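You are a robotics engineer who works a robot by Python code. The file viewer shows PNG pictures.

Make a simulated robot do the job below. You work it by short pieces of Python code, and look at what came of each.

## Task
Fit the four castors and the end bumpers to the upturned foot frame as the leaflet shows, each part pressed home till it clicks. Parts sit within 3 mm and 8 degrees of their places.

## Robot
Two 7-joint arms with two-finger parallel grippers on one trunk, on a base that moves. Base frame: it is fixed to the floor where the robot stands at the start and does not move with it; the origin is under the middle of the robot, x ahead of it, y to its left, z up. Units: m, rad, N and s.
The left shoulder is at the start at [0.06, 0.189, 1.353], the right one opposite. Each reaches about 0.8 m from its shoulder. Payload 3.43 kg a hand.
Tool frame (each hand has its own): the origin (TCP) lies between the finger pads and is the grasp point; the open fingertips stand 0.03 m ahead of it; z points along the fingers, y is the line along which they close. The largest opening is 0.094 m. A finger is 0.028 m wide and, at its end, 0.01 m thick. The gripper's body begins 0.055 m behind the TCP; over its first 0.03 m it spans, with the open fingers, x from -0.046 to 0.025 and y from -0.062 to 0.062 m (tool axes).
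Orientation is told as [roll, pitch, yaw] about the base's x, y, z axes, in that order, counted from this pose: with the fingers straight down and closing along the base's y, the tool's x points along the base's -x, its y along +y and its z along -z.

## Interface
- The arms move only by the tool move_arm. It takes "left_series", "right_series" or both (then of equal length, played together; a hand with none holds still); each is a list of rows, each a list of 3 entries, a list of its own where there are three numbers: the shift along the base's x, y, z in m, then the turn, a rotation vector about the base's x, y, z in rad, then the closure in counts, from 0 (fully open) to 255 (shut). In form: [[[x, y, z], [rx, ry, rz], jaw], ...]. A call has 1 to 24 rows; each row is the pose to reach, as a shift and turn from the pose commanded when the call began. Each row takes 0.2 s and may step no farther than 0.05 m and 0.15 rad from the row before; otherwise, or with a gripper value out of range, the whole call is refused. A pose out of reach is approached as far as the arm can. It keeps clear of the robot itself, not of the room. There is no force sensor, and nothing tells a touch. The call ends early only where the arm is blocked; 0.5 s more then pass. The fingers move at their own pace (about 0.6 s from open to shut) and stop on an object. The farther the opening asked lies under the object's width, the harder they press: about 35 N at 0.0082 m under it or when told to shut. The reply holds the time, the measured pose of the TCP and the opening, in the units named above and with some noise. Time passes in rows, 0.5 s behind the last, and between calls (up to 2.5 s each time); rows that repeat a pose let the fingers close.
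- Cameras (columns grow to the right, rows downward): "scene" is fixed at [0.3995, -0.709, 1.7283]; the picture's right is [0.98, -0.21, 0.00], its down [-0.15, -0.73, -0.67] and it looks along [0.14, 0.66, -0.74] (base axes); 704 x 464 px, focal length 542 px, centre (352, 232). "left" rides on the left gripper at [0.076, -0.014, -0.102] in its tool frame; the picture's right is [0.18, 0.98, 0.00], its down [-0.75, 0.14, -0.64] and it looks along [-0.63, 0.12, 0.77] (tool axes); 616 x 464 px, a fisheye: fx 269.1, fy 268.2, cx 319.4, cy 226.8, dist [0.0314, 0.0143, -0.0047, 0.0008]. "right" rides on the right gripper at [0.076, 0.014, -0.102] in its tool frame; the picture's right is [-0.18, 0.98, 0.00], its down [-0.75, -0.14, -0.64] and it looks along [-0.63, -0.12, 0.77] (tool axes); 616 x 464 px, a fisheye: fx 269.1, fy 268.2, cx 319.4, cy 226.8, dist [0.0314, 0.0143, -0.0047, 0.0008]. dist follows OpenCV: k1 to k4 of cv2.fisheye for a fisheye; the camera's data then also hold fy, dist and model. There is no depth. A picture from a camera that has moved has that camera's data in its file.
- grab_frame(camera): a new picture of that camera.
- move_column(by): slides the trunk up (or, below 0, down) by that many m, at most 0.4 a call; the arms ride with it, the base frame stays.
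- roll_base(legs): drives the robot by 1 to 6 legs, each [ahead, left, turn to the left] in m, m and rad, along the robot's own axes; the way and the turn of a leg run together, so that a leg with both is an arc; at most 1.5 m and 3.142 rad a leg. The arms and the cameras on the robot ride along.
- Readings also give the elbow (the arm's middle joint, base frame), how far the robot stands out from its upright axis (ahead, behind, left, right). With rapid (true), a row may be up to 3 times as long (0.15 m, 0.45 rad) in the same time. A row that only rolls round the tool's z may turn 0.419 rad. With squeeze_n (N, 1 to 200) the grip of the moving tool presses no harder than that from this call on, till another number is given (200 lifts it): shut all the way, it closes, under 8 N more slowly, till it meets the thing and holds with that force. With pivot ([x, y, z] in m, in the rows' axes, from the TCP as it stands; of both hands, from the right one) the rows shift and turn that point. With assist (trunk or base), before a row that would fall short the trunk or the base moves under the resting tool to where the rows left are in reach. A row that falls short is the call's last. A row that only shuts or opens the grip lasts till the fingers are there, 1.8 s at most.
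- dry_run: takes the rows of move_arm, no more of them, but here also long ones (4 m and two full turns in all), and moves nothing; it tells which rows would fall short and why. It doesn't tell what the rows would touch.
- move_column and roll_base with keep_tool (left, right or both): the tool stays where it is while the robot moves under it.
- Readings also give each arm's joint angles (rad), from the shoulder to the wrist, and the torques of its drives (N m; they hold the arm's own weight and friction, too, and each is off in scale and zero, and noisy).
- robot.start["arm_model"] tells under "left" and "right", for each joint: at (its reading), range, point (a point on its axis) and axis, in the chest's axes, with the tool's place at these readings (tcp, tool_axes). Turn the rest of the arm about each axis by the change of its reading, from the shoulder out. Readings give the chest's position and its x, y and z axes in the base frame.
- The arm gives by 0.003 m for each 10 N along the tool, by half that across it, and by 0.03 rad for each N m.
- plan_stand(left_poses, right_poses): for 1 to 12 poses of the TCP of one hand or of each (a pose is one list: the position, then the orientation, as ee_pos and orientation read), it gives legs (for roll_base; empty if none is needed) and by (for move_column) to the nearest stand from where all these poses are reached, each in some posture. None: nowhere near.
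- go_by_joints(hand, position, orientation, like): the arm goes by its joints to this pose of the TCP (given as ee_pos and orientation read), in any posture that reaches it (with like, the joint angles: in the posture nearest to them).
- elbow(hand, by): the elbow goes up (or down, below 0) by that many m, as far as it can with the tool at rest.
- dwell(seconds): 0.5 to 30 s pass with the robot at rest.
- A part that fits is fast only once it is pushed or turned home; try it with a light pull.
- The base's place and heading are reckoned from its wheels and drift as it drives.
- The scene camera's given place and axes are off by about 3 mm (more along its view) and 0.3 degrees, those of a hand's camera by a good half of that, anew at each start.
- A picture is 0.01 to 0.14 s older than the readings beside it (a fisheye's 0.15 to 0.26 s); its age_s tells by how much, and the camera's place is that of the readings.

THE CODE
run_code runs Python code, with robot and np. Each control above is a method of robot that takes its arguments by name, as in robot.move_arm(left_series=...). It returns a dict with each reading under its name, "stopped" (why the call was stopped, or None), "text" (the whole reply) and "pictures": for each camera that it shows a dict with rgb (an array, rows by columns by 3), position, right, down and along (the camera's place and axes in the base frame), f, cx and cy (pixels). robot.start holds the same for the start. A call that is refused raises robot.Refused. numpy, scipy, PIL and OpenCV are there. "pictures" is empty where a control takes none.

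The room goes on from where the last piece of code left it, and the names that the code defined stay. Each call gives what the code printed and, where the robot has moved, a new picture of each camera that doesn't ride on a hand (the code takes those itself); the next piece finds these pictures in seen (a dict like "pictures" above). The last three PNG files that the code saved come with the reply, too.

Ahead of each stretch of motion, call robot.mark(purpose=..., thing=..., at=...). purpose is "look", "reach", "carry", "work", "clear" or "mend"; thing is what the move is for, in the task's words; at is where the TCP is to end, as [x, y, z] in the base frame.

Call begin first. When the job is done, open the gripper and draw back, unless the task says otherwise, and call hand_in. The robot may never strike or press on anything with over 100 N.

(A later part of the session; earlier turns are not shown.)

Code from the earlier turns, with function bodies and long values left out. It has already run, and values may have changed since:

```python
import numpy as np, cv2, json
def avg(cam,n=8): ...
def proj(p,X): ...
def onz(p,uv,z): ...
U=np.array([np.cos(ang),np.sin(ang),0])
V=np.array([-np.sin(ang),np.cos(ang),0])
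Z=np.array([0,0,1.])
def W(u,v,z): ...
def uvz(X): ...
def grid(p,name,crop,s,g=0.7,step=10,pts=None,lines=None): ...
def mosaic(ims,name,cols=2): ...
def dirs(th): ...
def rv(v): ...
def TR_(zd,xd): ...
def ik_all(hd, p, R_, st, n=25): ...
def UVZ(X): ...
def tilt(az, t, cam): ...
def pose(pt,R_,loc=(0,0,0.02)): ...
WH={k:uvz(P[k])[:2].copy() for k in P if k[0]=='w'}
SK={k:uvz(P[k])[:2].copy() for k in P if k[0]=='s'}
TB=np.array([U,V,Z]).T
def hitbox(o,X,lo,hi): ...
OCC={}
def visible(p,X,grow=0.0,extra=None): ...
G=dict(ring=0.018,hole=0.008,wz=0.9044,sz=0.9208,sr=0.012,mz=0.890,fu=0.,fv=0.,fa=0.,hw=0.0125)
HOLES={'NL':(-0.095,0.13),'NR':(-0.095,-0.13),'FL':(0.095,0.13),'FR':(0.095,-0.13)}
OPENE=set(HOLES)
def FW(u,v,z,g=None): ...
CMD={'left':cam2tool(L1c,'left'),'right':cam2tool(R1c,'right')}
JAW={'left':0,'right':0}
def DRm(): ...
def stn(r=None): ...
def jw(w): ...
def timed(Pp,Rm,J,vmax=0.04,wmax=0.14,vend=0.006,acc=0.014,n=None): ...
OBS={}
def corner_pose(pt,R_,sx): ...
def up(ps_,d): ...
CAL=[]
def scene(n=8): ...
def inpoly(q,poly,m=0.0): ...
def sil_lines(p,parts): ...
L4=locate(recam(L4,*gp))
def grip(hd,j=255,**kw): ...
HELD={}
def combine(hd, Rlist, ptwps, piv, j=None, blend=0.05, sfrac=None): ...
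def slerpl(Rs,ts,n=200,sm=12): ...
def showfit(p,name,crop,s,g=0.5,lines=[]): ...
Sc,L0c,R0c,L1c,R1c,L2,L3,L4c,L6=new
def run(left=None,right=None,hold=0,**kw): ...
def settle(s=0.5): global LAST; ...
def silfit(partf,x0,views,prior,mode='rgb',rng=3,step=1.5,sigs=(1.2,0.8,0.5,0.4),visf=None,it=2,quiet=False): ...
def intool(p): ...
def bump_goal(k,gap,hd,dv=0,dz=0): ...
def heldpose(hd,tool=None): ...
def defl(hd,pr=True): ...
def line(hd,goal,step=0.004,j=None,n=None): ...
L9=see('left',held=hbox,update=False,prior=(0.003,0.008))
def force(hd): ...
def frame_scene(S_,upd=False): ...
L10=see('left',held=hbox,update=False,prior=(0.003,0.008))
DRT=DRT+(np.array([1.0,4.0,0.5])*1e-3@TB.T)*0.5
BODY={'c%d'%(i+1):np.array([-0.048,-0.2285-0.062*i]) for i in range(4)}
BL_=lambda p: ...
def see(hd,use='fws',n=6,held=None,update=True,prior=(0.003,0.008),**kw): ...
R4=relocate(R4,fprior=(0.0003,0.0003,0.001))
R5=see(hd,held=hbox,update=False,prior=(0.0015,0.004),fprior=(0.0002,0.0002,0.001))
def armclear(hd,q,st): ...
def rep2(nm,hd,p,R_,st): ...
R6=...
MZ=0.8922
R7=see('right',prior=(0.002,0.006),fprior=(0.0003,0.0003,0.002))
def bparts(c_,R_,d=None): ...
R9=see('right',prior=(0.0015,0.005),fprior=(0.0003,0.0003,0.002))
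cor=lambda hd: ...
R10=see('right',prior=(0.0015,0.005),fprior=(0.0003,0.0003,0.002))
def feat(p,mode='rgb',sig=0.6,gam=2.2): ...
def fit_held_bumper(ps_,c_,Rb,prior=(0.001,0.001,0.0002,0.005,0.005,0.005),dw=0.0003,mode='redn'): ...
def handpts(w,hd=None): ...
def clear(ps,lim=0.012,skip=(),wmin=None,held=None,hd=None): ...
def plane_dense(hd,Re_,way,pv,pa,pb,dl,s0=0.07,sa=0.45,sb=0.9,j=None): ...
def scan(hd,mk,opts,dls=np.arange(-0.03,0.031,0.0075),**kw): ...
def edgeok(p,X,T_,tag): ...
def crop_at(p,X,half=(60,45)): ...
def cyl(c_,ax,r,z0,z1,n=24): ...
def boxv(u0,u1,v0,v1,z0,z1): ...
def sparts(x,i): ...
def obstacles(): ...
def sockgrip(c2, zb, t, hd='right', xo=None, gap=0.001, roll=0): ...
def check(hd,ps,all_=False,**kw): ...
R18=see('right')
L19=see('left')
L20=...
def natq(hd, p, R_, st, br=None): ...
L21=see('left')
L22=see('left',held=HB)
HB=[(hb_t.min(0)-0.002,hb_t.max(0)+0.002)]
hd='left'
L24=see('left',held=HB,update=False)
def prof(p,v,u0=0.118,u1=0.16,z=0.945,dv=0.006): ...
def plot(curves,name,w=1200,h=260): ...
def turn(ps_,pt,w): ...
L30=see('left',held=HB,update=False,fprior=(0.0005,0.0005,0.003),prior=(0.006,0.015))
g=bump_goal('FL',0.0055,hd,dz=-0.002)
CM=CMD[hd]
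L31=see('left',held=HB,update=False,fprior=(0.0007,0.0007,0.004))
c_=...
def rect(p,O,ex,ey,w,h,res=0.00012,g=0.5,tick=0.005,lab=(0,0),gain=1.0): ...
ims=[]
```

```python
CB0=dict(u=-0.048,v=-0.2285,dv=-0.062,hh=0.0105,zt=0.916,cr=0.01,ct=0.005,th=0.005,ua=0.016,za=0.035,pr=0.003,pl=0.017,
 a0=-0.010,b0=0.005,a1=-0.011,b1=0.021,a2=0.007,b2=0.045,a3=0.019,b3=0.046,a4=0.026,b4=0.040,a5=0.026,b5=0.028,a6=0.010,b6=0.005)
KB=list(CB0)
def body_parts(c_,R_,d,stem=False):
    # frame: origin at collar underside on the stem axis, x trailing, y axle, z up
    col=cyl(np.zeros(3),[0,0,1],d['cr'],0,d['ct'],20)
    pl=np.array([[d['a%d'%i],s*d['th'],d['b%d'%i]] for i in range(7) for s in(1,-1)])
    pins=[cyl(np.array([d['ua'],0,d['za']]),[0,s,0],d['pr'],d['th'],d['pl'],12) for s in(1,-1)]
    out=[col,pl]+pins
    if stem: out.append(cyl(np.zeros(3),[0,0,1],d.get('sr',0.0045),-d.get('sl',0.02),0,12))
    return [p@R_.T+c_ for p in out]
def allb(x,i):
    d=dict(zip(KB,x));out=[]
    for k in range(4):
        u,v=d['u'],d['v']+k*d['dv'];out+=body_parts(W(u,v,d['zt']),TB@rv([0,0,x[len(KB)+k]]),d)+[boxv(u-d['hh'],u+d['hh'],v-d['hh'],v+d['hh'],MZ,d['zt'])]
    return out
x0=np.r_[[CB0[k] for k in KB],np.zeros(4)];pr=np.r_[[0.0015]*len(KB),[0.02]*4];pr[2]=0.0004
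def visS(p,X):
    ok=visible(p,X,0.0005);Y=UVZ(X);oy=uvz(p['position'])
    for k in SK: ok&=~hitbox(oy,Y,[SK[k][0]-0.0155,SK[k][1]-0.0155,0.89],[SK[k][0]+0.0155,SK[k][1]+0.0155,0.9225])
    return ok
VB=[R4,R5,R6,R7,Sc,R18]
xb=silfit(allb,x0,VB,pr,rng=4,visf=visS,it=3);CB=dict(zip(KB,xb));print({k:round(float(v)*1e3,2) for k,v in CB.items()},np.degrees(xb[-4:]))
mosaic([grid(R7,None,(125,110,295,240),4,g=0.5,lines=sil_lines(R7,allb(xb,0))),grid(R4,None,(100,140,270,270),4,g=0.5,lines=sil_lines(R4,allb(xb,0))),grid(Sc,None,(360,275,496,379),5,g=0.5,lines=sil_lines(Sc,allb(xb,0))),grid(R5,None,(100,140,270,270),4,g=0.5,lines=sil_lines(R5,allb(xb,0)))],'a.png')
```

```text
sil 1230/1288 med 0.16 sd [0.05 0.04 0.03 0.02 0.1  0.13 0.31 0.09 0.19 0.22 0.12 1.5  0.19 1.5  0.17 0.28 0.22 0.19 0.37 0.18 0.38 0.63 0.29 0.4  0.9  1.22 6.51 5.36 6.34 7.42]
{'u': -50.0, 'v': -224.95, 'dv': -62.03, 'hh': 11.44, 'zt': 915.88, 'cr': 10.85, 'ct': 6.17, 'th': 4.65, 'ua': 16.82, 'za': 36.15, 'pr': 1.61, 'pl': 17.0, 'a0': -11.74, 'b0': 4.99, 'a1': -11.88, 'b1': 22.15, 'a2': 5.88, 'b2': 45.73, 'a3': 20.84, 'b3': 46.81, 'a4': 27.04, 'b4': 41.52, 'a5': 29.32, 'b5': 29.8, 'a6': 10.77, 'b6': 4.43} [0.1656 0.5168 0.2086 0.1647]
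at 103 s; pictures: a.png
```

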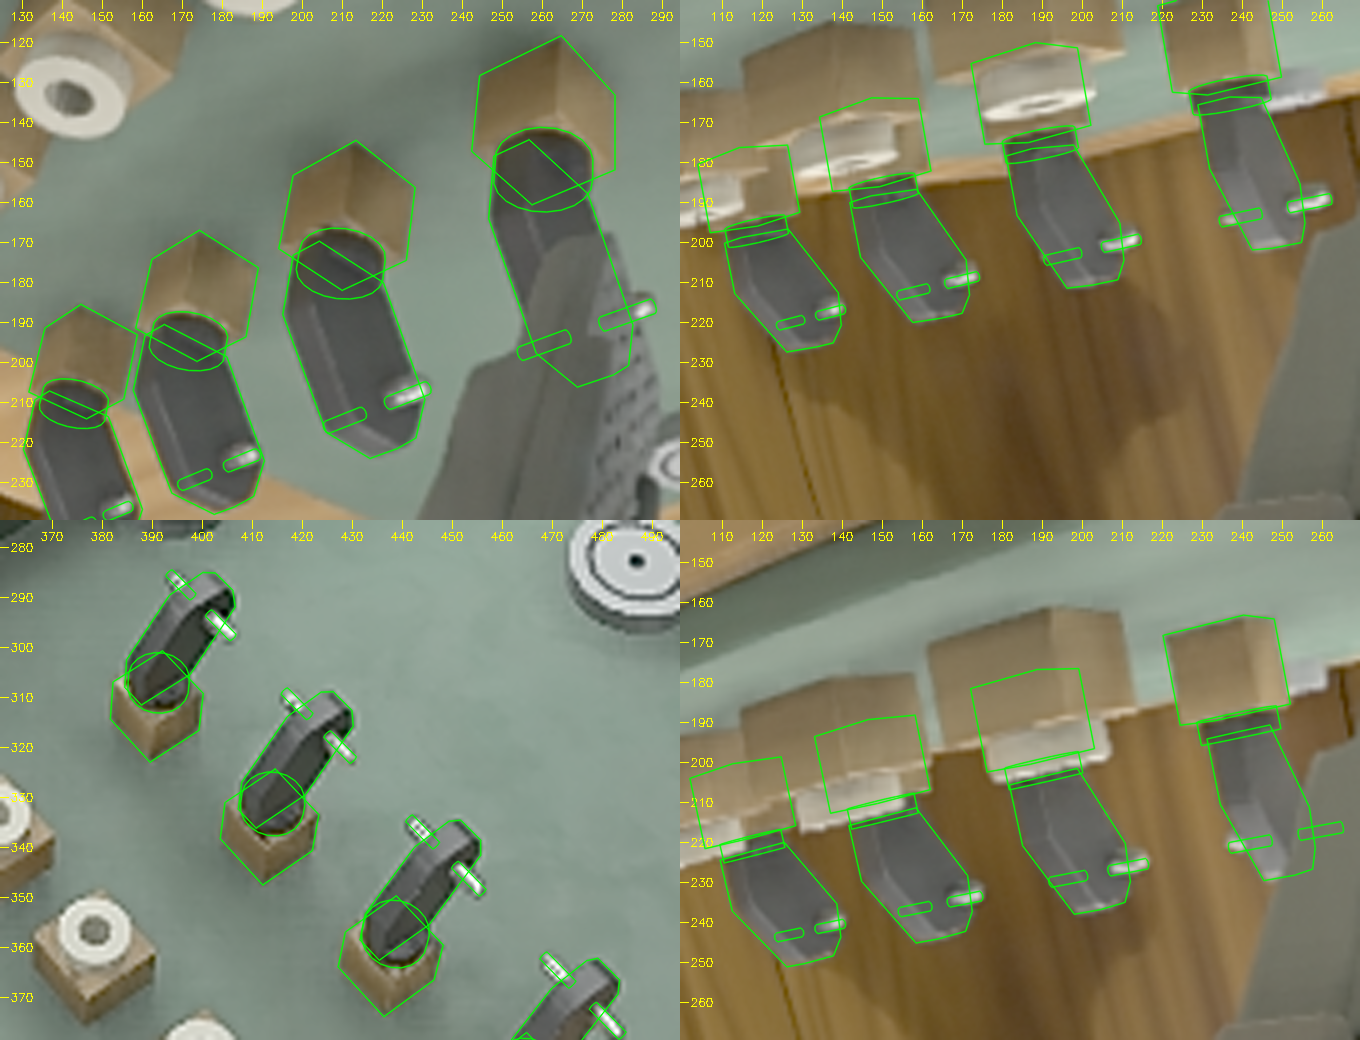

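```python
CB.update(pr=0.003,th=0.005,za=0.0355,ua=0.017,cr=0.011,ct=0.006,a0=-0.011,a1=-0.0115,zt=0.916,pl=0.017)
def body_obs(k,u,v,z0=0.916,holder=True):
    OBS[k+'p']=('box',[u-0.012,v-0.005,z0],[u+0.029,v+0.005,z0+0.047]);OBS[k+'a']=('cyl',[u+0.017,v,z0+0.0355],1,0.003,0.017);OBS[k+'c']=('cyl',[u,v,z0+0.003],2,0.011,0.003)
    if holder: OBS[k+'h']=('box',[u-0.0115,v-0.0115,0.89],[u+0.0115,v+0.0115,0.916])
for i in range(4): BODY['c%d'%(i+1)]=np.array([-0.05,-0.225-0.062*i]);body_obs('c%d'%(i+1),*BODY['c%d'%(i+1)])
OCC['bFL']=([0.14,0.118,0.921],[0.15,0.142,0.945])
def wheel_tool(cb,a_,d_,al,cam,s=0.003,h0=0.0015):
    # cb: centre of the wheel's far (bottom) face; a_: hand->wheel axis; d_: tilt direction
    t=np.radians(al);R_=TR_(np.cos(t)*a_+np.sin(t)*d_,cam*(np.cos(t)*d_-np.sin(t)*a_))
    return pose(cb-a_*h0-d_*s,R_,(-cam*0.014,0,0.03))
def mount_tool(k,hd,al,cam,ga,gap=0.0,s=0.003):
    sg=1 if hd=='left' else -1;u,v=HOLES[k];ga=np.radians(ga)
    return wheel_tool(FW(u+CB['ua'],v+sg*(0.0055+gap),0.953+CB['za']),-sg*V,-Z*np.cos(ga)+U*np.sin(ga),al,cam,s)
OBS0=dict(OBS)
for k,(u,v) in HOLES.items(): body_obs('m'+k,u,v,0.953,False);OBS['f'+k]=('cyl',[u,v,0.949],2,0.012,0.004)
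st=stn()
def best_ik(hd,g,st):
    o=ik_all(hd,*g,st);out=[]
    for br in(1,-1):
        q=natq(hd,*g,st,br)
        if q is None: continue
        mg=max(t[0] for t in o if t[1][5]*br>0);cl=armclear(hd,q,st);out.append('%+d mg%.2f w(%.1f %.1f %.1f) cl%.0f'%(br,mg,*q[4:],1e3*min(cl.values())))
    return ' ; '.join(out) or '-'
for hd,k in(('left','NL'),('left','NR'),('left','FL'),('left','FR')):
    for al,cam in((15,1),(32,1),(45,1),(15,-1),(32,-1)):
        for ga in(0,30,60):
            g=mount_tool(k,hd,al,cam,ga,0.0);c_=clear([(*g,jw(0.05))],hd=hd,lim=0.004,skip=list(WH)+list(SK)+['m'+k+'p','m'+k+'a'])
            print(hd[0],k,al,cam,ga,best_ik(hd,g,st),{k_:v[0] for k_,v in c_.items()})
OBS_M=dict(OBS);OBS.clear();OBS.update(OBS0)
```

```text
l NL 15 1 0 -1 mg0.71 w(-2.0 -1.3 -0.0) cl102 {}
l NL 15 1 30 -1 mg0.70 w(-1.9 -1.3 -0.6) cl106 {'fing-mNLc': 1.8, 'fing-fNL': 1.9}
l NL 15 1 60 -1 mg0.61 w(-1.8 -1.4 -1.2) cl116 {'fing-t1': 2.2, 'fing-mNLc': -2.3, 'fing-fNL': 0.7}
l NL 32 1 0 -1 mg0.96 w(-1.9 -1.0 -0.0) cl92 {}
l NL 32 1 30 -1 mg0.93 w(-1.6 -1.1 -0.8) cl107 {}
l NL 32 1 60 -1 mg0.69 w(-1.5 -1.3 -1.5) cl122 {'fing-mNLc': -1.0, 'fing-fNL': 2.5}
l NL 45 1 0 +1 mg0.10 w(1.4 0.8 3.0) cl76 ; -1 mg0.95 w(-1.8 -0.8 -0.1) cl95 {}
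l NL 45 1 30 +1 mg0.05 w(1.8 0.9 2.3) cl136 ; -1 mg0.84 w(-1.2 -1.0 -1.1) cl107 {}
l NL 45 1 60 -1 mg0.64 w(-1.2 -1.4 -1.7) cl78 {'fing-mNLc': -0.1}
l NL 15 -1 0 -1 mg0.18 w(-2.0 -1.4 -3.0) cl143 {}
l NL 15 -1 30 -1 mg0.53 w(-1.9 -1.3 2.5) cl106 {'fing-mNLc': 1.8, 'fing-fNL': 1.9}
l NL 15 -1 60 -1 mg0.61 w(-1.8 -1.4 2.0) cl116 {'fing-t1': 2.2, 'fing-mNLc': -2.3, 'fing-fNL': 0.7}
l NL 32 -1 0 -1 mg0.13 w(-2.0 -1.1 -3.0) cl128 {}
l NL 32 -1 30 -1 mg0.75 w(-1.6 -1.1 2.3) cl107 {}
l NL 32 -1 60 -1 mg0.69 w(-1.5 -1.3 1.7) cl122 {'fing-mNLc': -1.0, 'fing-fNL': 2.5}
l NR 15 1 0 -1 mg0.72 w(-1.2 -1.3 -0.0) cl103 {}
l NR 15 1 30 -1 mg0.66 w(-1.0 -1.4 -0.6) cl106 {'fing-mNRc': 2.0, 'fing-fNR': 1.9, 'body-mNLp': -0.6, 'cam-x-1': -10.6}
l NR 15 1 60 -1 mg0.57 w(-0.9 -1.5 -1.1) cl126 {'fing-t-1': 2.2, 'fing-mNRc': -2.4, 'fing-fNR': 0.7, 'body-mNLp': -3.8, 'cam-x-1': -10.7}
l NR 32 1 0 +1 mg0.07 w(1.8 0.9 -2.8) cl149 ; -1 mg0.99 w(-1.1 -1.0 0.0) cl112 {}
l NR 32 1 30 -1 mg0.81 w(-0.7 -1.2 -0.7) cl131 {}
l NR 32 1 60 -1 mg0.54 w(-0.4 -1.5 -1.2) cl114 {'fing-mNRc': -1.0, 'fing-fNR': 2.4, 'cam-x-1': 2.9}
l NR 45 1 0 +1 mg0.29 w(1.9 0.7 -2.9) cl128 ; -1 mg1.05 w(-1.1 -0.7 0.1) cl117 {}
l NR 45 1 30 +1 mg0.17 w(2.7 0.8 2.5) cl117 ; -1 mg0.93 w(-0.4 -1.0 -0.7) cl133 {}
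l NR 45 1 60 -1 mg0.58 w(-0.0 -1.5 -1.2) cl75 {'fing-mNRc': -0.1}
l NR 15 -1 0 -1 mg0.17 w(-1.2 -1.2 -3.0) cl143 {}
l NR 15 -1 30 -1 mg0.55 w(-1.0 -1.4 2.5) cl106 {'fing-mNRc': 2.0, 'fing-fNR': 1.9, 'body-mNLp': -0.6}
l NR 15 -1 60 -1 mg0.57 w(-0.9 -1.5 2.0) cl126 {'fing-t-1': 2.2, 'fing-mNRc': -2.4, 'fing-fNR': 0.7, 'body-mNLp': -3.8}
l NR 32 -1 0 +1 mg0.07 w(1.8 0.9 0.3) cl149 ; -1 mg0.21 w(-1.2 -1.0 -3.0) cl127 {}
l NR 32 -1 30 -1 mg0.61 w(-0.7 -1.2 2.5) cl131 {}
l NR 32 -1 60 -1 mg0.54 w(-0.4 -1.5 1.9) cl114 {'fing-mNRc': -1.0, 'fing-fNR': 2.4}
l FL 15 1 0 - {}
l FL 15 1 30 -1 mg0.52 w(-1.8 -1.5 0.1) cl100 {'fing-mFLc': 1.6, 'fing-fFL': 1.8}
l FL 15 1 60 -1 mg0.48 w(-1.7 -1.5 -0.5) cl104 {'fing-t1': 2.0, 'fing-mFLc': -2.5, 'fing-fFL': 0.7}
l FL 32 1 0 -1 mg0.68 w(-2.1 -1.3 0.7) cl40 {}
l FL 32 1 30 -1 mg0.82 w(-1.7 -1.1 -0.2) cl49 {}
l FL 32 1 60 -1 mg0.76 w(-1.4 -1.3 -0.8) cl75 {'fing-mFLc': -1.2, 'fing-fFL': 2.3}
l FL 45 1 0 -1 mg0.67 w(-2.2 -1.0 0.7) cl8 {}
l FL 45 1 30 +1 mg0.09 w(1.6 0.9 2.8) cl45 ; -1 mg0.99 w(-1.5 -0.9 -0.3) cl45 {}
l FL 45 1 60 -1 mg0.86 w(-1.1 -1.2 -1.1) cl80 {'fing-mFLc': -0.3, 'fing-fFL': 3.9}
l FL 15 -1 0 - {}
l FL 15 -1 30 -1 mg0.10 w(-1.8 -1.5 -3.0) cl105 {'fing-mFLc': 1.6, 'fing-fFL': 1.8}
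l FL 15 -1 60 -1 mg0.36 w(-1.7 -1.5 2.6) cl104 {'fing-t1': 2.0, 'fing-mFLc': -2.5, 'fing-fFL': 0.7}
l FL 32 -1 0 -1 mg0.53 w(-2.1 -1.3 -2.5) cl40 {}
l FL 32 -1 30 -1 mg0.07 w(-1.7 -1.1 3.0) cl49 {}
l FL 32 -1 60 -1 mg0.71 w(-1.4 -1.3 2.3) cl75 {'fing-mFLc': -1.2, 'fing-fFL': 2.3}
l FR 15 1 0 - {}
l FR 15 1 30 -1 mg0.48 w(-1.4 -1.2 0.1) cl100 {'fing-mFRc': 1.8, 'fing-fFR': 1.8, 'body-mFLp': -0.6}
l FR 15 1 60 -1 mg0.57 w(-1.2 -1.2 -0.5) cl105 {'fing-t-1': 2.0, 'fing-mFRc': -2.6, 'fing-fFR': 0.7, 'body-mFLp': -4.0}
l FR 32 1 0 -1 mg0.57 w(-1.8 -1.0 0.8) cl45 {}
l FR 32 1 30 +1 mg0.06 w(2.0 0.9 3.0) cl56 ; -1 mg0.78 w(-1.2 -0.9 -0.1) cl64 {}
l FR 32 1 60 +1 mg0.06 w(2.2 0.9 2.5) cl135 ; -1 mg0.83 w(-0.8 -1.1 -0.9) cl83 {'fing-mFRc': -1.2, 'fing-fFR': 2.2}
l FR 45 1 0 +1 mg0.16 w(1.2 0.8 -2.1) cl24 ; -1 mg0.67 w(-2.0 -0.8 1.1) cl23 {}
l FR 45 1 30 +1 mg0.19 w(2.1 0.6 2.9) cl60 ; -1 mg0.95 w(-1.0 -0.6 -0.2) cl60 {}
l FR 45 1 60 +1 mg0.20 w(2.6 0.8 2.2) cl134 ; -1 mg0.93 w(-0.4 -1.0 -1.1) cl95 {'fing-mFRc': -0.3, 'fing-fFR': 3.8}
l FR 15 -1 0 - {}
l FR 15 -1 30 -1 mg0.12 w(-1.4 -1.1 -3.0) cl106 {'fing-mFRc': 1.8, 'fing-fFR': 1.8, 'body-mFLp': -0.6}
l FR 15 -1 60 -1 mg0.39 w(-1.2 -1.2 2.6) cl105 {'fing-t-1': 2.0, 'fing-mFRc': -2.6, 'fing-fFR': 0.7, 'body-mFLp': -4.0}
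l FR 32 -1 0 -1 mg0.57 w(-1.8 -1.0 -2.3) cl45 {}
l FR 32 -1 30 +1 mg0.15 w(1.8 0.8 0.0) cl78 ; -1 mg0.06 w(-1.2 -0.9 3.0) cl56 {}
l FR 32 -1 60 +1 mg0.06 w(2.2 0.9 -0.7) cl135 ; -1 mg0.75 w(-0.8 -1.1 2.2) cl83 {'fing-mFRc': -1.2, 'fing-fFR': 2.2}
at 103 s; pictures: none, as the robot has not moved
```

```python
def pick_tool(c2,az,al,cam=1,s=0.003,h0=0.0015): return wheel_tool(W(c2[0],c2[1],MZ),-Z,dirs(np.radians(az))[0],al,cam,s,h0)
st=stn()
for hd,k,c2 in(('left','w6',(0.1,0.16)),('left','w1',WH['w1']),('left','w2',WH['w2']),('left','w4',WH['w4']),('right','w3',WH['w3']),('right','w8',WH['w8']),('right','w7',(0.0246,-0.17)),('right','w5',(-0.07,0.02))):
    for az in range(-180,180,30):
        g=pick_tool(c2,az,32);c_=clear([(*g,jw(0.06))],hd=hd,lim=0.003,skip=[k,'mat']+list(SK)+[x for x in OBS if x[0]=='c' and x[-1]!='h'])
        b_=best_ik(hd,g,st)
        if b_!='-' and all(v[0]>-1 for v in c_.values()): print(hd[0],k,az,b_,{k_:v[0] for k_,v in c_.items()})
```

```text
l w6 -90 +1 mg0.18 w(0.9 0.8 0.8) cl31 ; -1 mg0.57 w(-2.3 -0.8 -2.3) cl39 {}
l w1 -180 +1 mg0.40 w(-0.2 0.6 -0.0) cl65 {}
l w1 -150 +1 mg0.36 w(0.1 0.6 0.0) cl80 {}
l w1 -120 +1 mg0.44 w(0.5 0.6 -0.0) cl113 ; -1 mg0.06 w(-2.8 -0.8 -3.0) cl149 {}
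l w1 -90 +1 mg0.49 w(1.1 0.5 -0.2) cl143 ; -1 mg0.16 w(-2.1 -0.5 3.0) cl152 {}
l w1 -60 +1 mg0.42 w(1.7 0.5 -0.5) cl131 ; -1 mg0.54 w(-1.4 -0.5 2.6) cl131 {}
l w1 -30 +1 mg0.27 w(2.2 0.7 -0.5) cl72 ; -1 mg0.60 w(-0.8 -0.8 2.5) cl72 {}
l w1 0 +1 mg0.05 w(2.8 0.9 -0.3) cl32 ; -1 mg0.29 w(-0.3 -1.2 2.8) cl32 {}
l w1 30 -1 mg0.16 w(0.2 -1.2 -2.9) cl46 {}
l w1 60 +1 mg0.24 w(-2.3 0.8 0.5) cl88 ; -1 mg0.58 w(0.7 -0.9 -2.5) cl88 {}
l w1 90 +1 mg0.41 w(-1.9 0.6 0.6) cl90 ; -1 mg0.58 w(1.3 -0.6 -2.6) cl91 {}
l w1 120 +1 mg0.50 w(-1.2 0.5 0.2) cl78 ; -1 mg0.27 w(2.0 -0.5 -2.9) cl78 {}
l w1 150 +1 mg0.47 w(-0.6 0.5 0.0) cl59 ; -1 mg0.11 w(2.7 -0.7 3.0) cl106 {}
l w2 60 +1 mg0.45 w(-1.3 0.5 0.2) cl96 ; -1 mg0.19 w(1.8 -0.5 -3.0) cl96 {}
l w2 90 +1 mg0.40 w(-0.7 0.6 -0.1) cl143 ; -1 mg0.20 w(2.5 -0.7 3.0) cl131 {}
l w4 -90 -1 mg0.38 w(-2.5 -1.0 -2.2) cl49 {}
l w4 -60 +1 mg0.39 w(1.1 0.6 0.9) cl42 ; -1 mg0.76 w(-2.0 -0.6 -2.2) cl42 {}
l w4 -30 +1 mg0.63 w(2.0 0.4 0.5) cl51 ; -1 mg0.64 w(-1.1 -0.4 -2.6) cl51 {}
l w4 0 +1 mg0.18 w(-2.7 0.0 -0.4) cl101 ; -1 mg0.24 w(0.2 -0.1 3.0) cl95 {}
l w4 30 +1 mg0.62 w(-2.0 0.4 -0.6) cl51 ; -1 mg0.65 w(1.2 -0.4 2.6) cl51 {}
l w4 60 +1 mg0.37 w(-1.1 0.6 -0.9) cl41 ; -1 mg0.75 w(2.0 -0.6 2.3) cl41 {}
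l w4 90 -1 mg0.35 w(2.5 -1.1 2.2) cl56 {}
r w3 -90 +1 mg0.50 w(-1.1 0.5 0.2) cl133 ; -1 mg0.27 w(2.0 -0.5 -2.9) cl133 {}
r w3 -60 +1 mg0.41 w(-1.9 0.6 0.6) cl95 ; -1 mg0.58 w(1.3 -0.6 -2.6) cl95 {}
r w8 -90 +1 mg0.12 w(-0.8 0.8 -1.0) cl72 ; -1 mg0.51 w(2.4 -0.8 2.1) cl71 {}
r w8 -60 +1 mg0.51 w(-1.4 0.5 -0.9) cl89 ; -1 mg0.78 w(1.8 -0.5 2.2) cl89 {}
r w8 -30 +1 mg0.66 w(-2.5 0.3 -0.4) cl111 ; -1 mg0.63 w(0.7 -0.3 2.8) cl111 {}
r w8 0 +1 mg0.66 w(2.5 0.3 0.4) cl125 ; -1 mg0.63 w(-0.7 -0.3 -2.8) cl125 {}
r w8 30 +1 mg0.51 w(1.4 0.5 0.9) cl123 ; -1 mg0.78 w(-1.8 -0.5 -2.2) cl123 {}
r w8 60 +1 mg0.11 w(0.8 0.8 1.0) cl111 ; -1 mg0.51 w(-2.4 -0.8 -2.1) cl111 {}
r w7 90 +1 mg0.27 w(0.9 0.7 0.4) cl121 ; -1 mg0.46 w(-2.3 -0.7 -2.7) cl121 {}
r w5 0 +1 mg0.33 w(-2.5 0.7 0.1) cl104 ; -1 mg0.19 w(0.5 -0.8 -2.9) cl104 {'fing-x-1': 1.4}
at 103 s; pictures: none, as the robot has not moved
```

```python
hd='left'
JAW[hd]=jw(0.04);p0,R0_=CMD[hd];pv=np.array([0,0,0.03]);t0=p0+R0_@pv
Rp=tilt(5,30,-1);te=W(-0.05,0.30,0.97)
way=[(0.2,t0-R0_[:,2]*0.03+Z*0.004),(0.5,W(0.075,0.2,0.975)),(1,te)]
PL=timed(*combine(hd,slerpl([R0_,R0_,Rp],[0,0.2,1]),way,pv),vend=0.008)
ok=check(hd,PL,lim=0.015);JAW[hd]=255
if ok:
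    robot.mark(purpose='clear',thing='end bumper',at=PL[-1][0].tolist())
    grip(hd,jw(0.04));HELD.pop(hd);OPENE.discard('FL');run(left=PL);settle()
    G['fu'],G['fv'],G['fa']=frame_scene(scene())
    L32=see('left');showfit(L32,'a.png',(0,0,616,300),2,g=0.7)
```

```text
left rows 9 q_end [ 0.26  0.84  0.68  1.99 -0.11 -0.88 -0.08] maxerr 0.0000 0.000 {'cloth': 0.035} {'fing-t1': (11.0, 0), 'fing-bFL': (6.7, 0)} | every row is in reach
left t=104.4 uvz [0.15   0.1289 0.961 ] read-cmd mm [-3.  -1.9  2.8] mrad [-9.  5. -8.] w 0.0397 q [-0.25  1.31  0.14  1.41  0.39 -0.31 -0.17] chest z 1.3571
left t=107.4 uvz [-0.0666  0.2961  0.9965] read-cmd mm [-1.7 -2.6  0.5] mrad [-7. -2. -5.] w 0.0397 q [ 0.25  0.97  0.46  2.14 -0.12 -0.95 -0.08] chest z 1.3581
  frame by scene (mm,mrad) [ 0.13 -0.31 -3.43] 379 [0.1  0.07 0.71]
  locate bot 55/57 hole 21/27 top 100/106 w1 9/9 w1o 13/13 w4o 7/7 w6 23/23 w6b 12/16 w6o 20/21 xbot 11/11 xtop 22/51 | med 0.15 sd [0.16 0.28 0.34 1.87 1.25 0.96] frame [-0.31 -0.98 -2.38]
  seen-cmd mm [-0.93 -2.29  2.32] mrad [ 3. -3. -1.] | seen-read [1.  0.3 1.5] [10. -1.  4.]
at 108 s; pictures: scene, a.png
```

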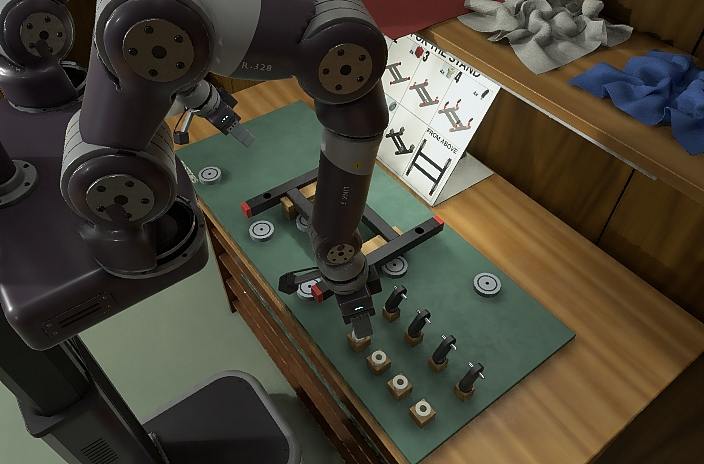

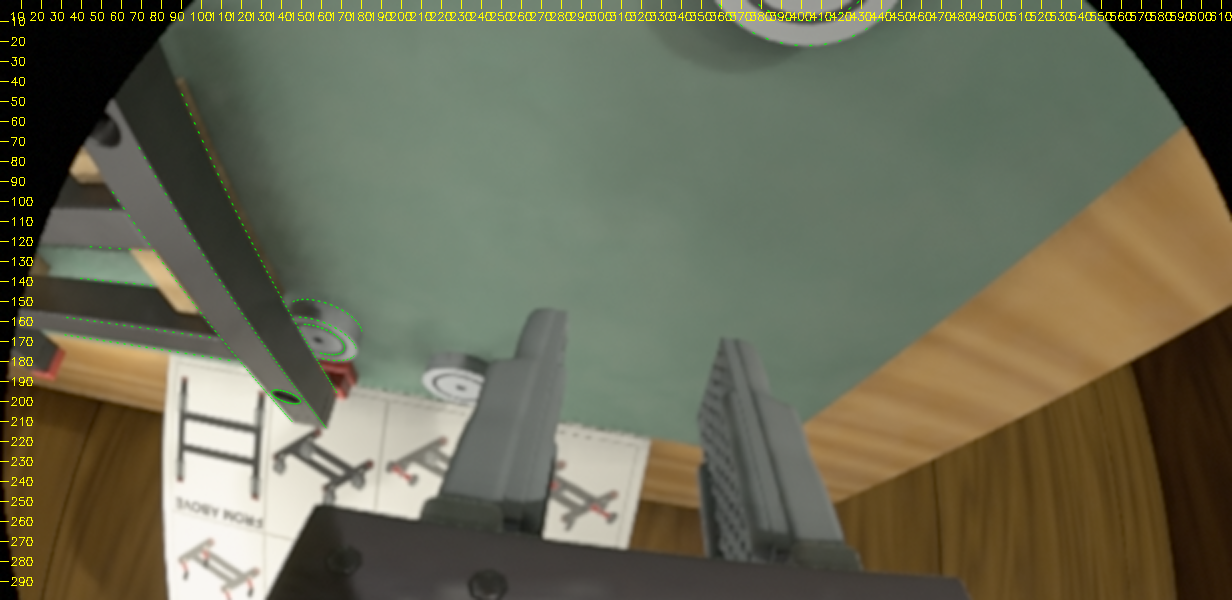

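```python
grid(L32,'a.png',(110,150,210,230),12,g=0.7)
S=scene();grid(S,'b.png',(230,110,460,310),5)
R19=avg('right',6);grid(R19,'c.png',(440,220,540,310),10);
```

```text
at 108 s; pictures: a.png, b.png, c.png
```

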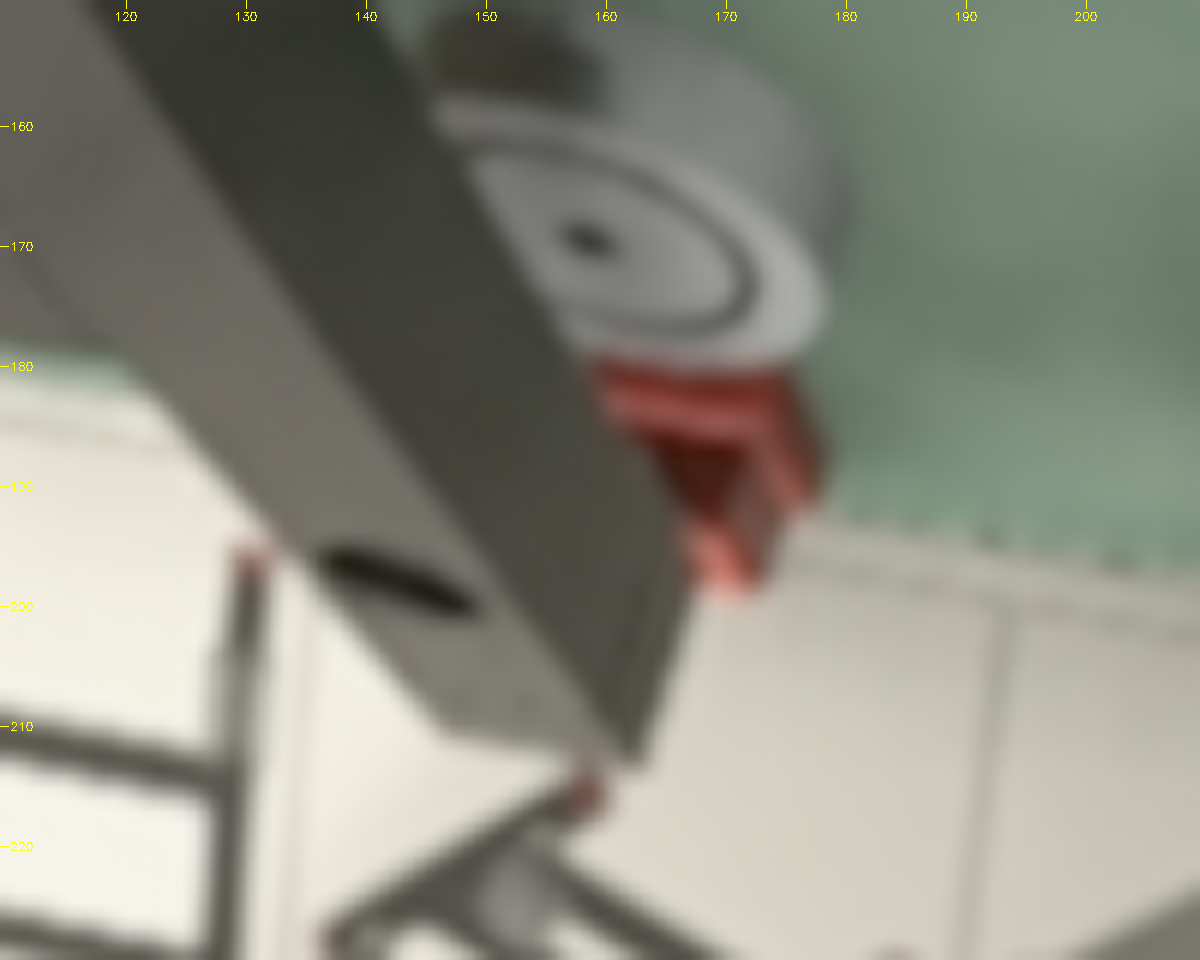

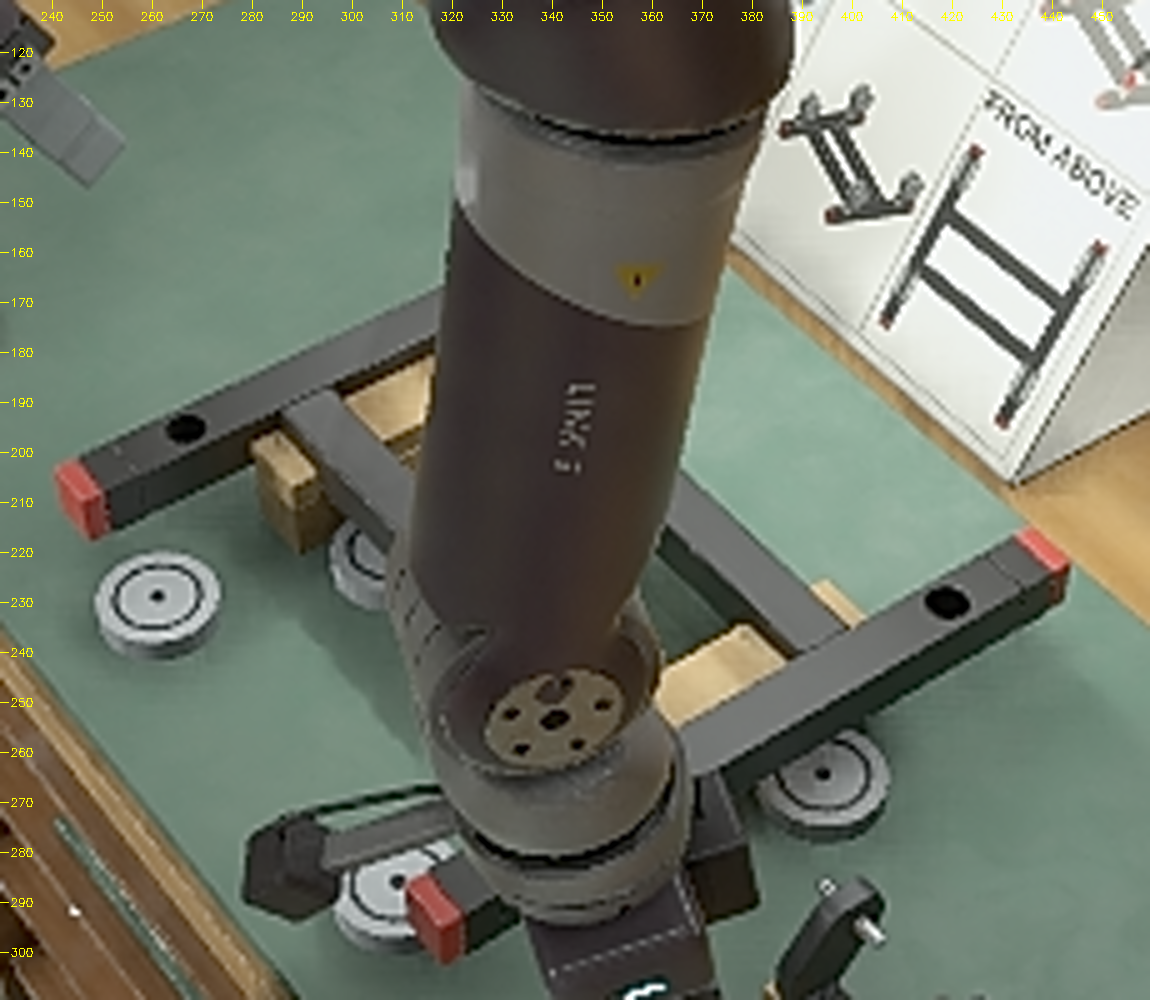

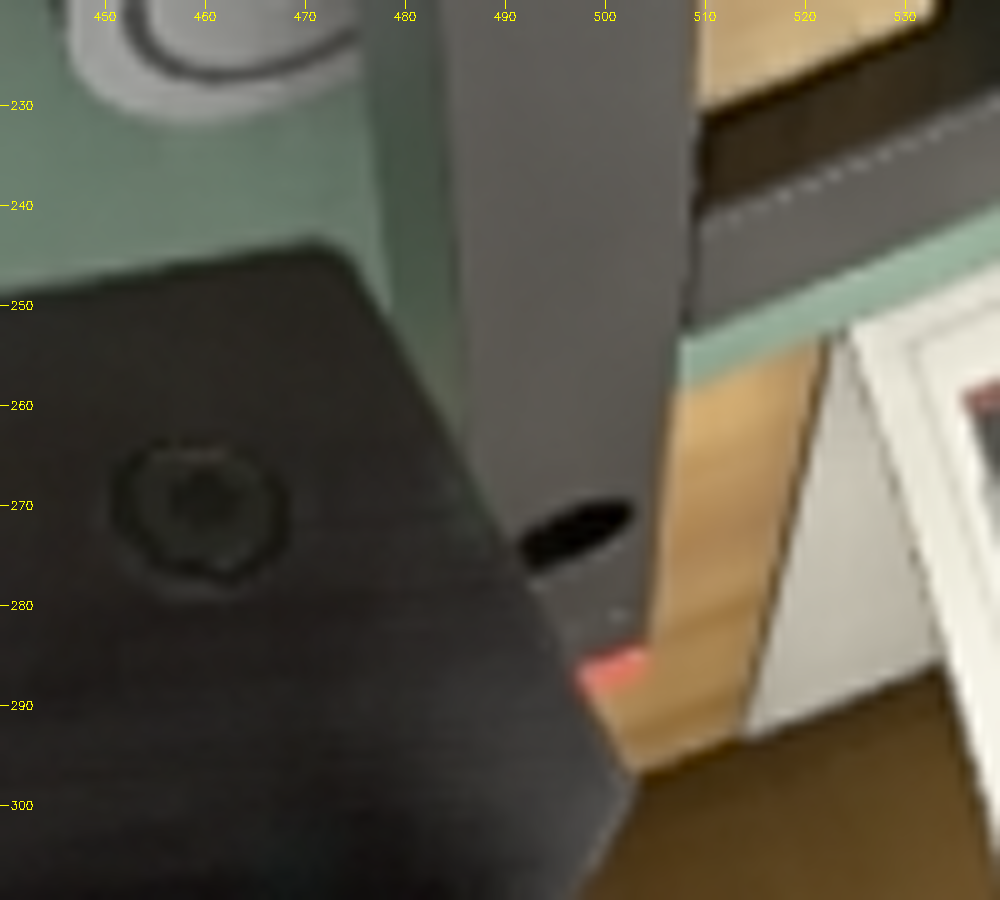

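```python
OPENE.add('FL');OCC.pop('bFL')
print(uvz(onz(L32,(169,196),MZ+0.022)),uvz(onz(L32,(175,183),MZ+0.005)))
def hdown(x): return W(x[0],x[1],MZ),TB@rv([0,0,x[2]])
c0=uvz(onz(L32,(168,195.5),MZ+0.022));ims=[]
def visW(p,X):
    ok=visible(p,X,0.0005);q=proj(p,X);return ok&~inpoly(q,proj(p,cyl(W(*WH['w6'],MZ),Z,0.025,0,0.0122)),0.8)
for yaw in(-0.5,-0.2,0.1,0.4):
    y=silfit(lambda x,i:bparts(*hdown(x)),[c0[0],c0[1],yaw],[L32],[0.008,0.008,0.3],rng=4,mode='redn',visf=visW,step=1.0);print(y[:2],np.degrees(y[2]))
    ims.append(grid(L32,None,(145,168,195,208),12,lines=sil_lines(L32,bparts(*hdown(y)))))
mosaic(ims,'a.png')
def seated(k,x=(0,0,0,0)):
    su=np.sign(HOLES[k][0]);ax=-su*rv(Z*G['fa'])@U;return FW(su*(0.15+x[0]),HOLES[k][1]+x[1],0.9329+x[2]),rv(V*x[3])@TR_(ax,Z)
G['fu'],G['fv'],G['fa']=frame_scene(S);ims=[]
def vishead(k):
    def f(p,X):
        o=OCC.pop('b'+k);ok=visible(p,X,0.0);OCC['b'+k]=o;return ok
    return f
for k in('NL','NR','FR'):
    y=silfit(lambda x,i:bparts(*seated(k,x))[:1],np.zeros(4),[S],[0.002,0.0003,0.0003,0.02],rng=2,mode='redn',visf=vishead(k),step=1.0);print(k,np.round(y*1e3,2))
    q=proj(S,seated(k)[0]);ims.append(grid(S,None,(int(q[0])-16,int(q[1])-14,int(q[0])+16,int(q[1])+14),14,lines=sil_lines(S,bparts(*seated(k))[:1])))
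mosaic(ims,'b.png',cols=3)
```

```text
[0.1533 0.1359 0.9142] [0.146  0.1414 0.8972]
  sil 7/15 med 0.50 sd [ 1.85  1.04 56.06]
[0.1514 0.132 ] -41.11843950365904
  sil 9/13 med 0.26 sd [ 1.78  0.88 48.24]
[0.1525 0.1304] -12.073878997463895
  sil 13/15 med 0.21 sd [  0.73   0.55 118.35]
[0.1553 0.127 ] 6.558957188752414
  sil 10/18 med 0.13 sd [  0.65   0.56 121.8 ]
[0.1573 0.1282] 25.19880383908945
  frame by scene (mm,mrad) [ 0.15 -0.31 -3.31] 381 [0.1  0.07 0.7 ]
  sil 22/24 med 0.49 sd [ 0.24  0.28  0.28 16.73]
NL [-1.37  0.07  0.1  29.86]
  sil 27/30 med 0.14 sd [ 0.22  0.25  0.28 15.82]
NR [-1.44 -0.12 -0.05 12.08]
  sil 14/14 med 0.17 sd [ 0.43  0.26  0.29 19.21]
FR [-0.59  0.3   0.17 11.17]
at 108 s; pictures: a.png, b.png
```

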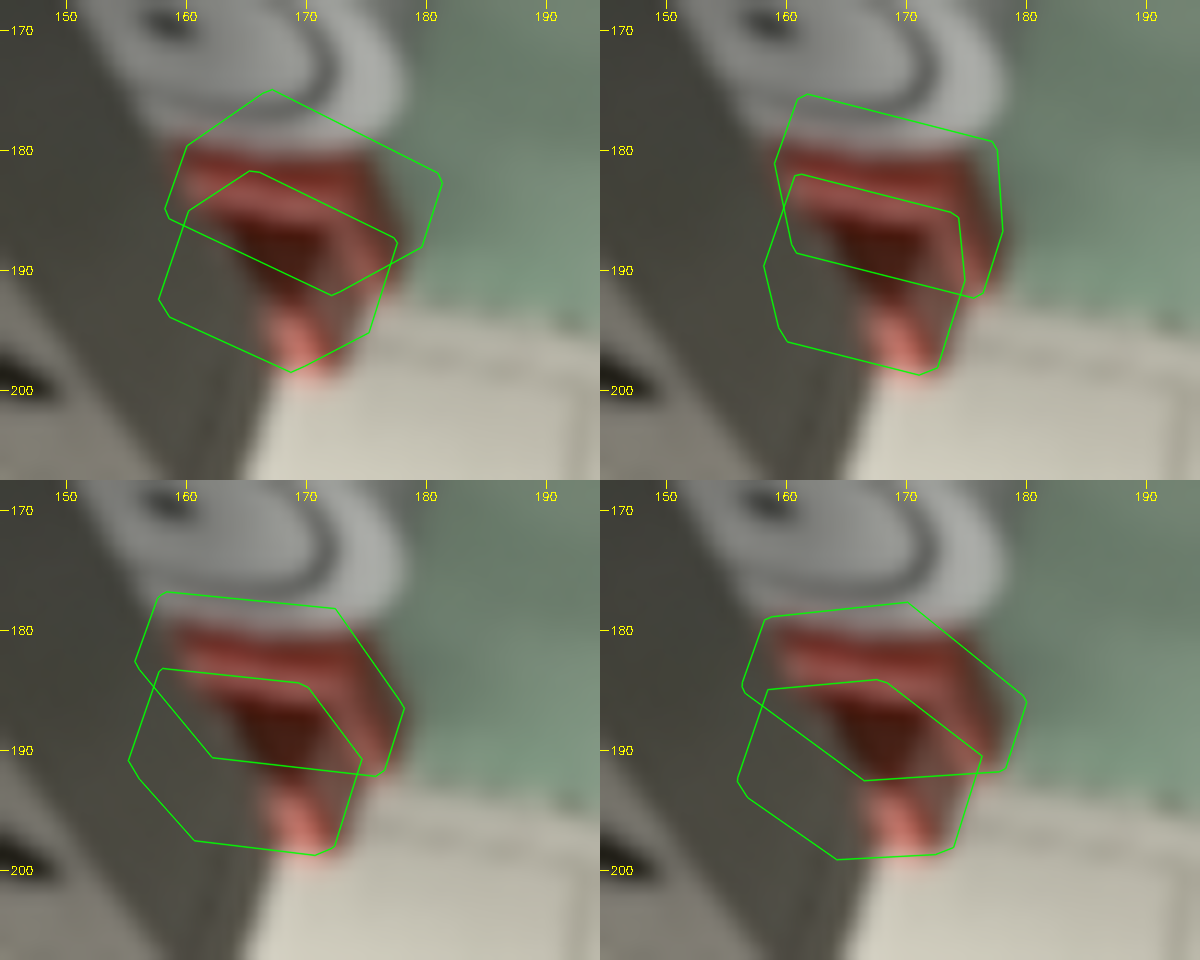

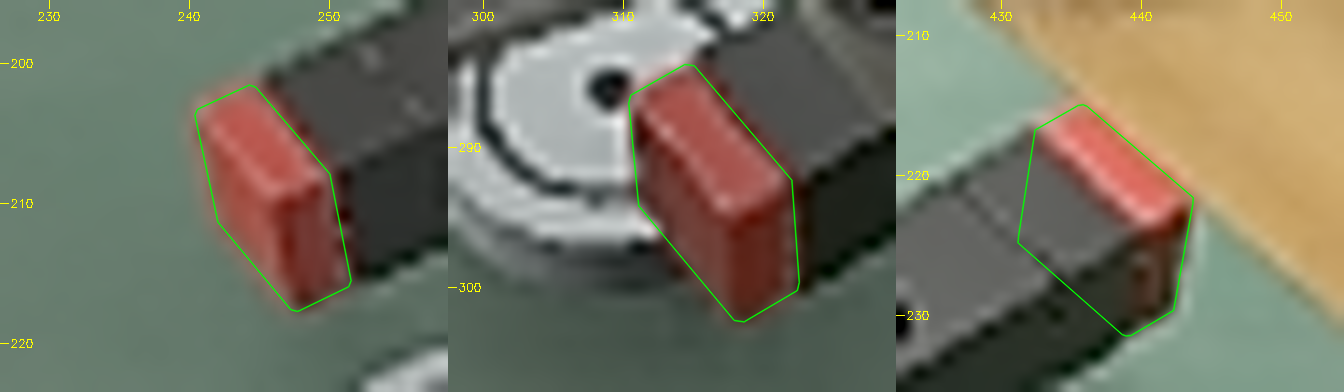

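```python
a=rect(R18,W(-0.16,-0.15,0.945),U,V,0.05,0.04,res=0.00008,lab=(-0.16,-0.15),g=0.7,tick=0.002*2.5)
b_=rect(R18,W(-0.16,-0.141,0.91),U,Z,0.05,0.04,res=0.00008,lab=(-0.16,0.91),g=0.6)
mosaic([a,b_],'a.png');print(R18['frame'])
plot([('R18 top',prof(R18,-0.130,-0.16,-0.118)),('R18 top-0.5',prof(R18,-0.130,-0.16,-0.118,z=0.9445))],'b.png')
ims=[grid(intool(p),None,(280,105,370,200),7,g=0.6) for p in(L22,L24)];mosaic(ims,'c.png')
```

```text
[0.     0.0005 0.0051]
at 108 s; pictures: a.png, b.png, c.png
```

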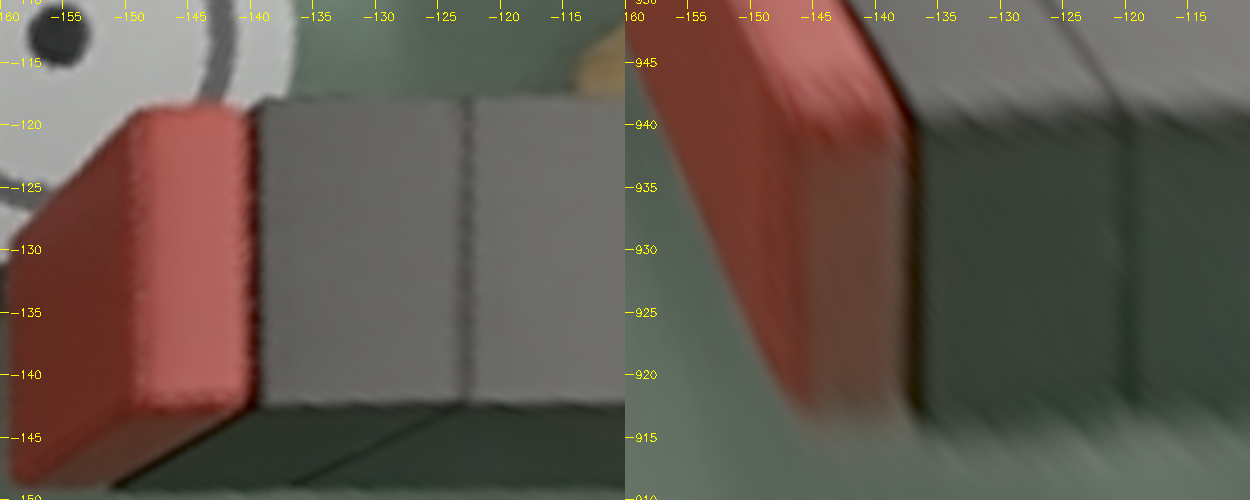

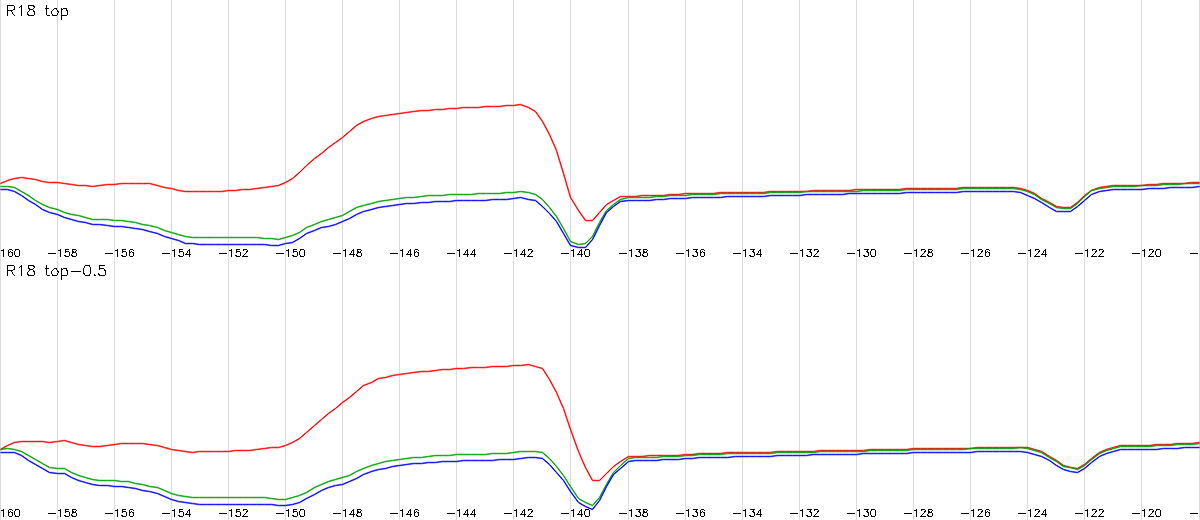

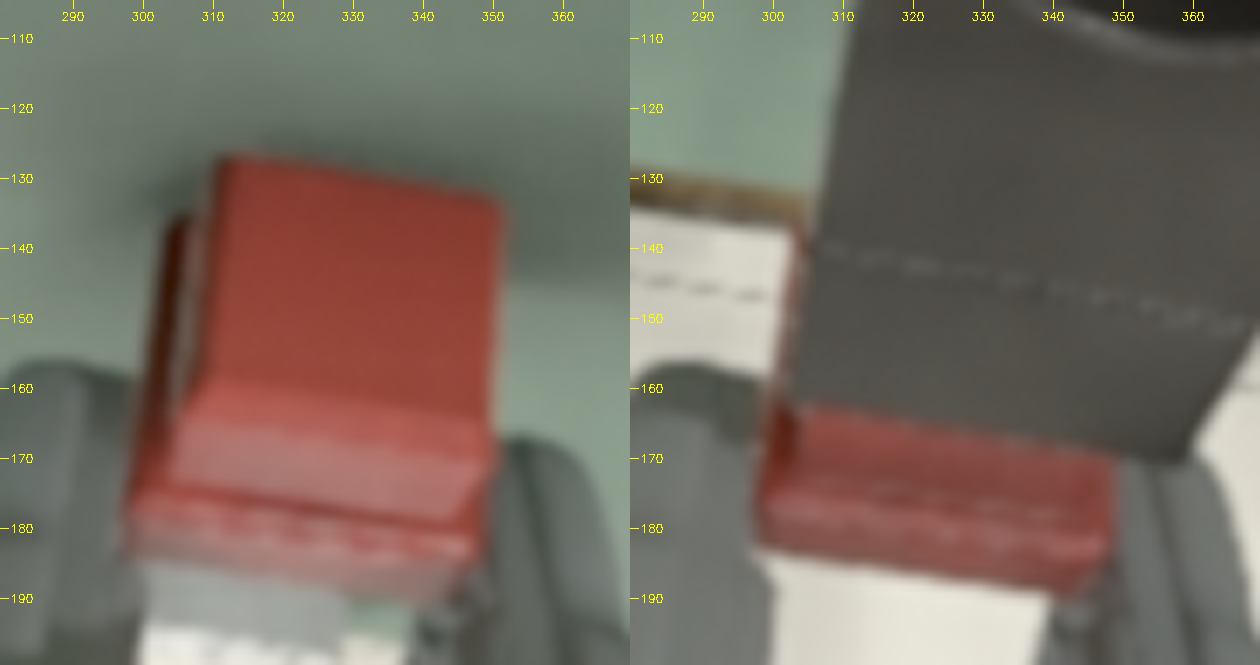

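```python
st=stn()
for L_ in(12,15,18,22):
    R_=tilt(0,L_,-1);g=corner_pose(W(0.1426+0.0415*np.tan(np.radians(L_)),0.13,0.9035),R_,1)
    for dz in(0,0.014): rep2('L%d dz%.3f u%.4f'%(L_,dz,0.1426+0.0415*np.tan(np.radians(L_))),'left',*up(g,Z*dz+U*dz*0.3),st)
ln=[(np.array([W(0.075,v,1.298) for v in np.linspace(-0.06,0.5,20)]),(0,255,0)),(np.array([W(0.148,v,1.268) for v in np.linspace(-0.3,0.5,20)]),(0,255,255))]
mosaic([grid(p,None,(0,0,616,464),1.2,lines=ln,step=0,pts=[W(0.075,0.15,1.298)]) for p in(Sc,L0c,R0c,L1c)],'a.png')
ims=[grid(p,None,(275,105,375,200),5,g=0.6) for p in(L19,L20,L21,R9,R10,L4)];mosaic(ims,'b.png',cols=3)
```

```text
L12 dz0.000 u0.1514 l  | +1 ph 127..145 mg 0.55 w(-0.1 0.4 0.3) cloth 12..57
  L12 dz0.014 u0.1514 l  | +1 ph 127..145 mg 0.51 w(-0.1 0.5 0.3) cloth 0..43
  L15 dz0.000 u0.1537 l  | +1 ph 130..147 mg 0.60 w(-0.2 0.4 0.4) cloth 15..59
  L15 dz0.014 u0.1537 l  | +1 ph 130..147 mg 0.60 w(-0.2 0.4 0.4) cloth 3..45
  L18 dz0.000 u0.1561 l  | +1 ph 132..150 mg 0.69 w(-0.3 0.3 0.5) cloth 18..62 | -1 ph 150..150 mg 0.03 w(2.8 -0.2 -2.6) cloth 18..18
  L18 dz0.014 u0.1561 l  | +1 ph 130..150 mg 0.69 w(-0.3 0.3 0.5) cloth 6..54 | -1 ph 150..150 mg 0.02 w(2.8 -0.2 -2.6) cloth 6..6
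  L22 dz0.000 u0.1594 l  | +1 ph 135..152 mg 0.79 w(-0.5 0.2 0.7) cloth 24..68 | -1 ph 142..152 mg 0.40 w(2.5 -0.1 -2.3) cloth 24..49
  L22 dz0.014 u0.1594 l  | +1 ph 132..152 mg 0.79 w(-0.5 0.2 0.7) cloth 13..60 | -1 ph 142..152 mg 0.40 w(2.5 -0.1 -2.3) cloth 13..38
at 108 s; pictures: a.png, b.png
```

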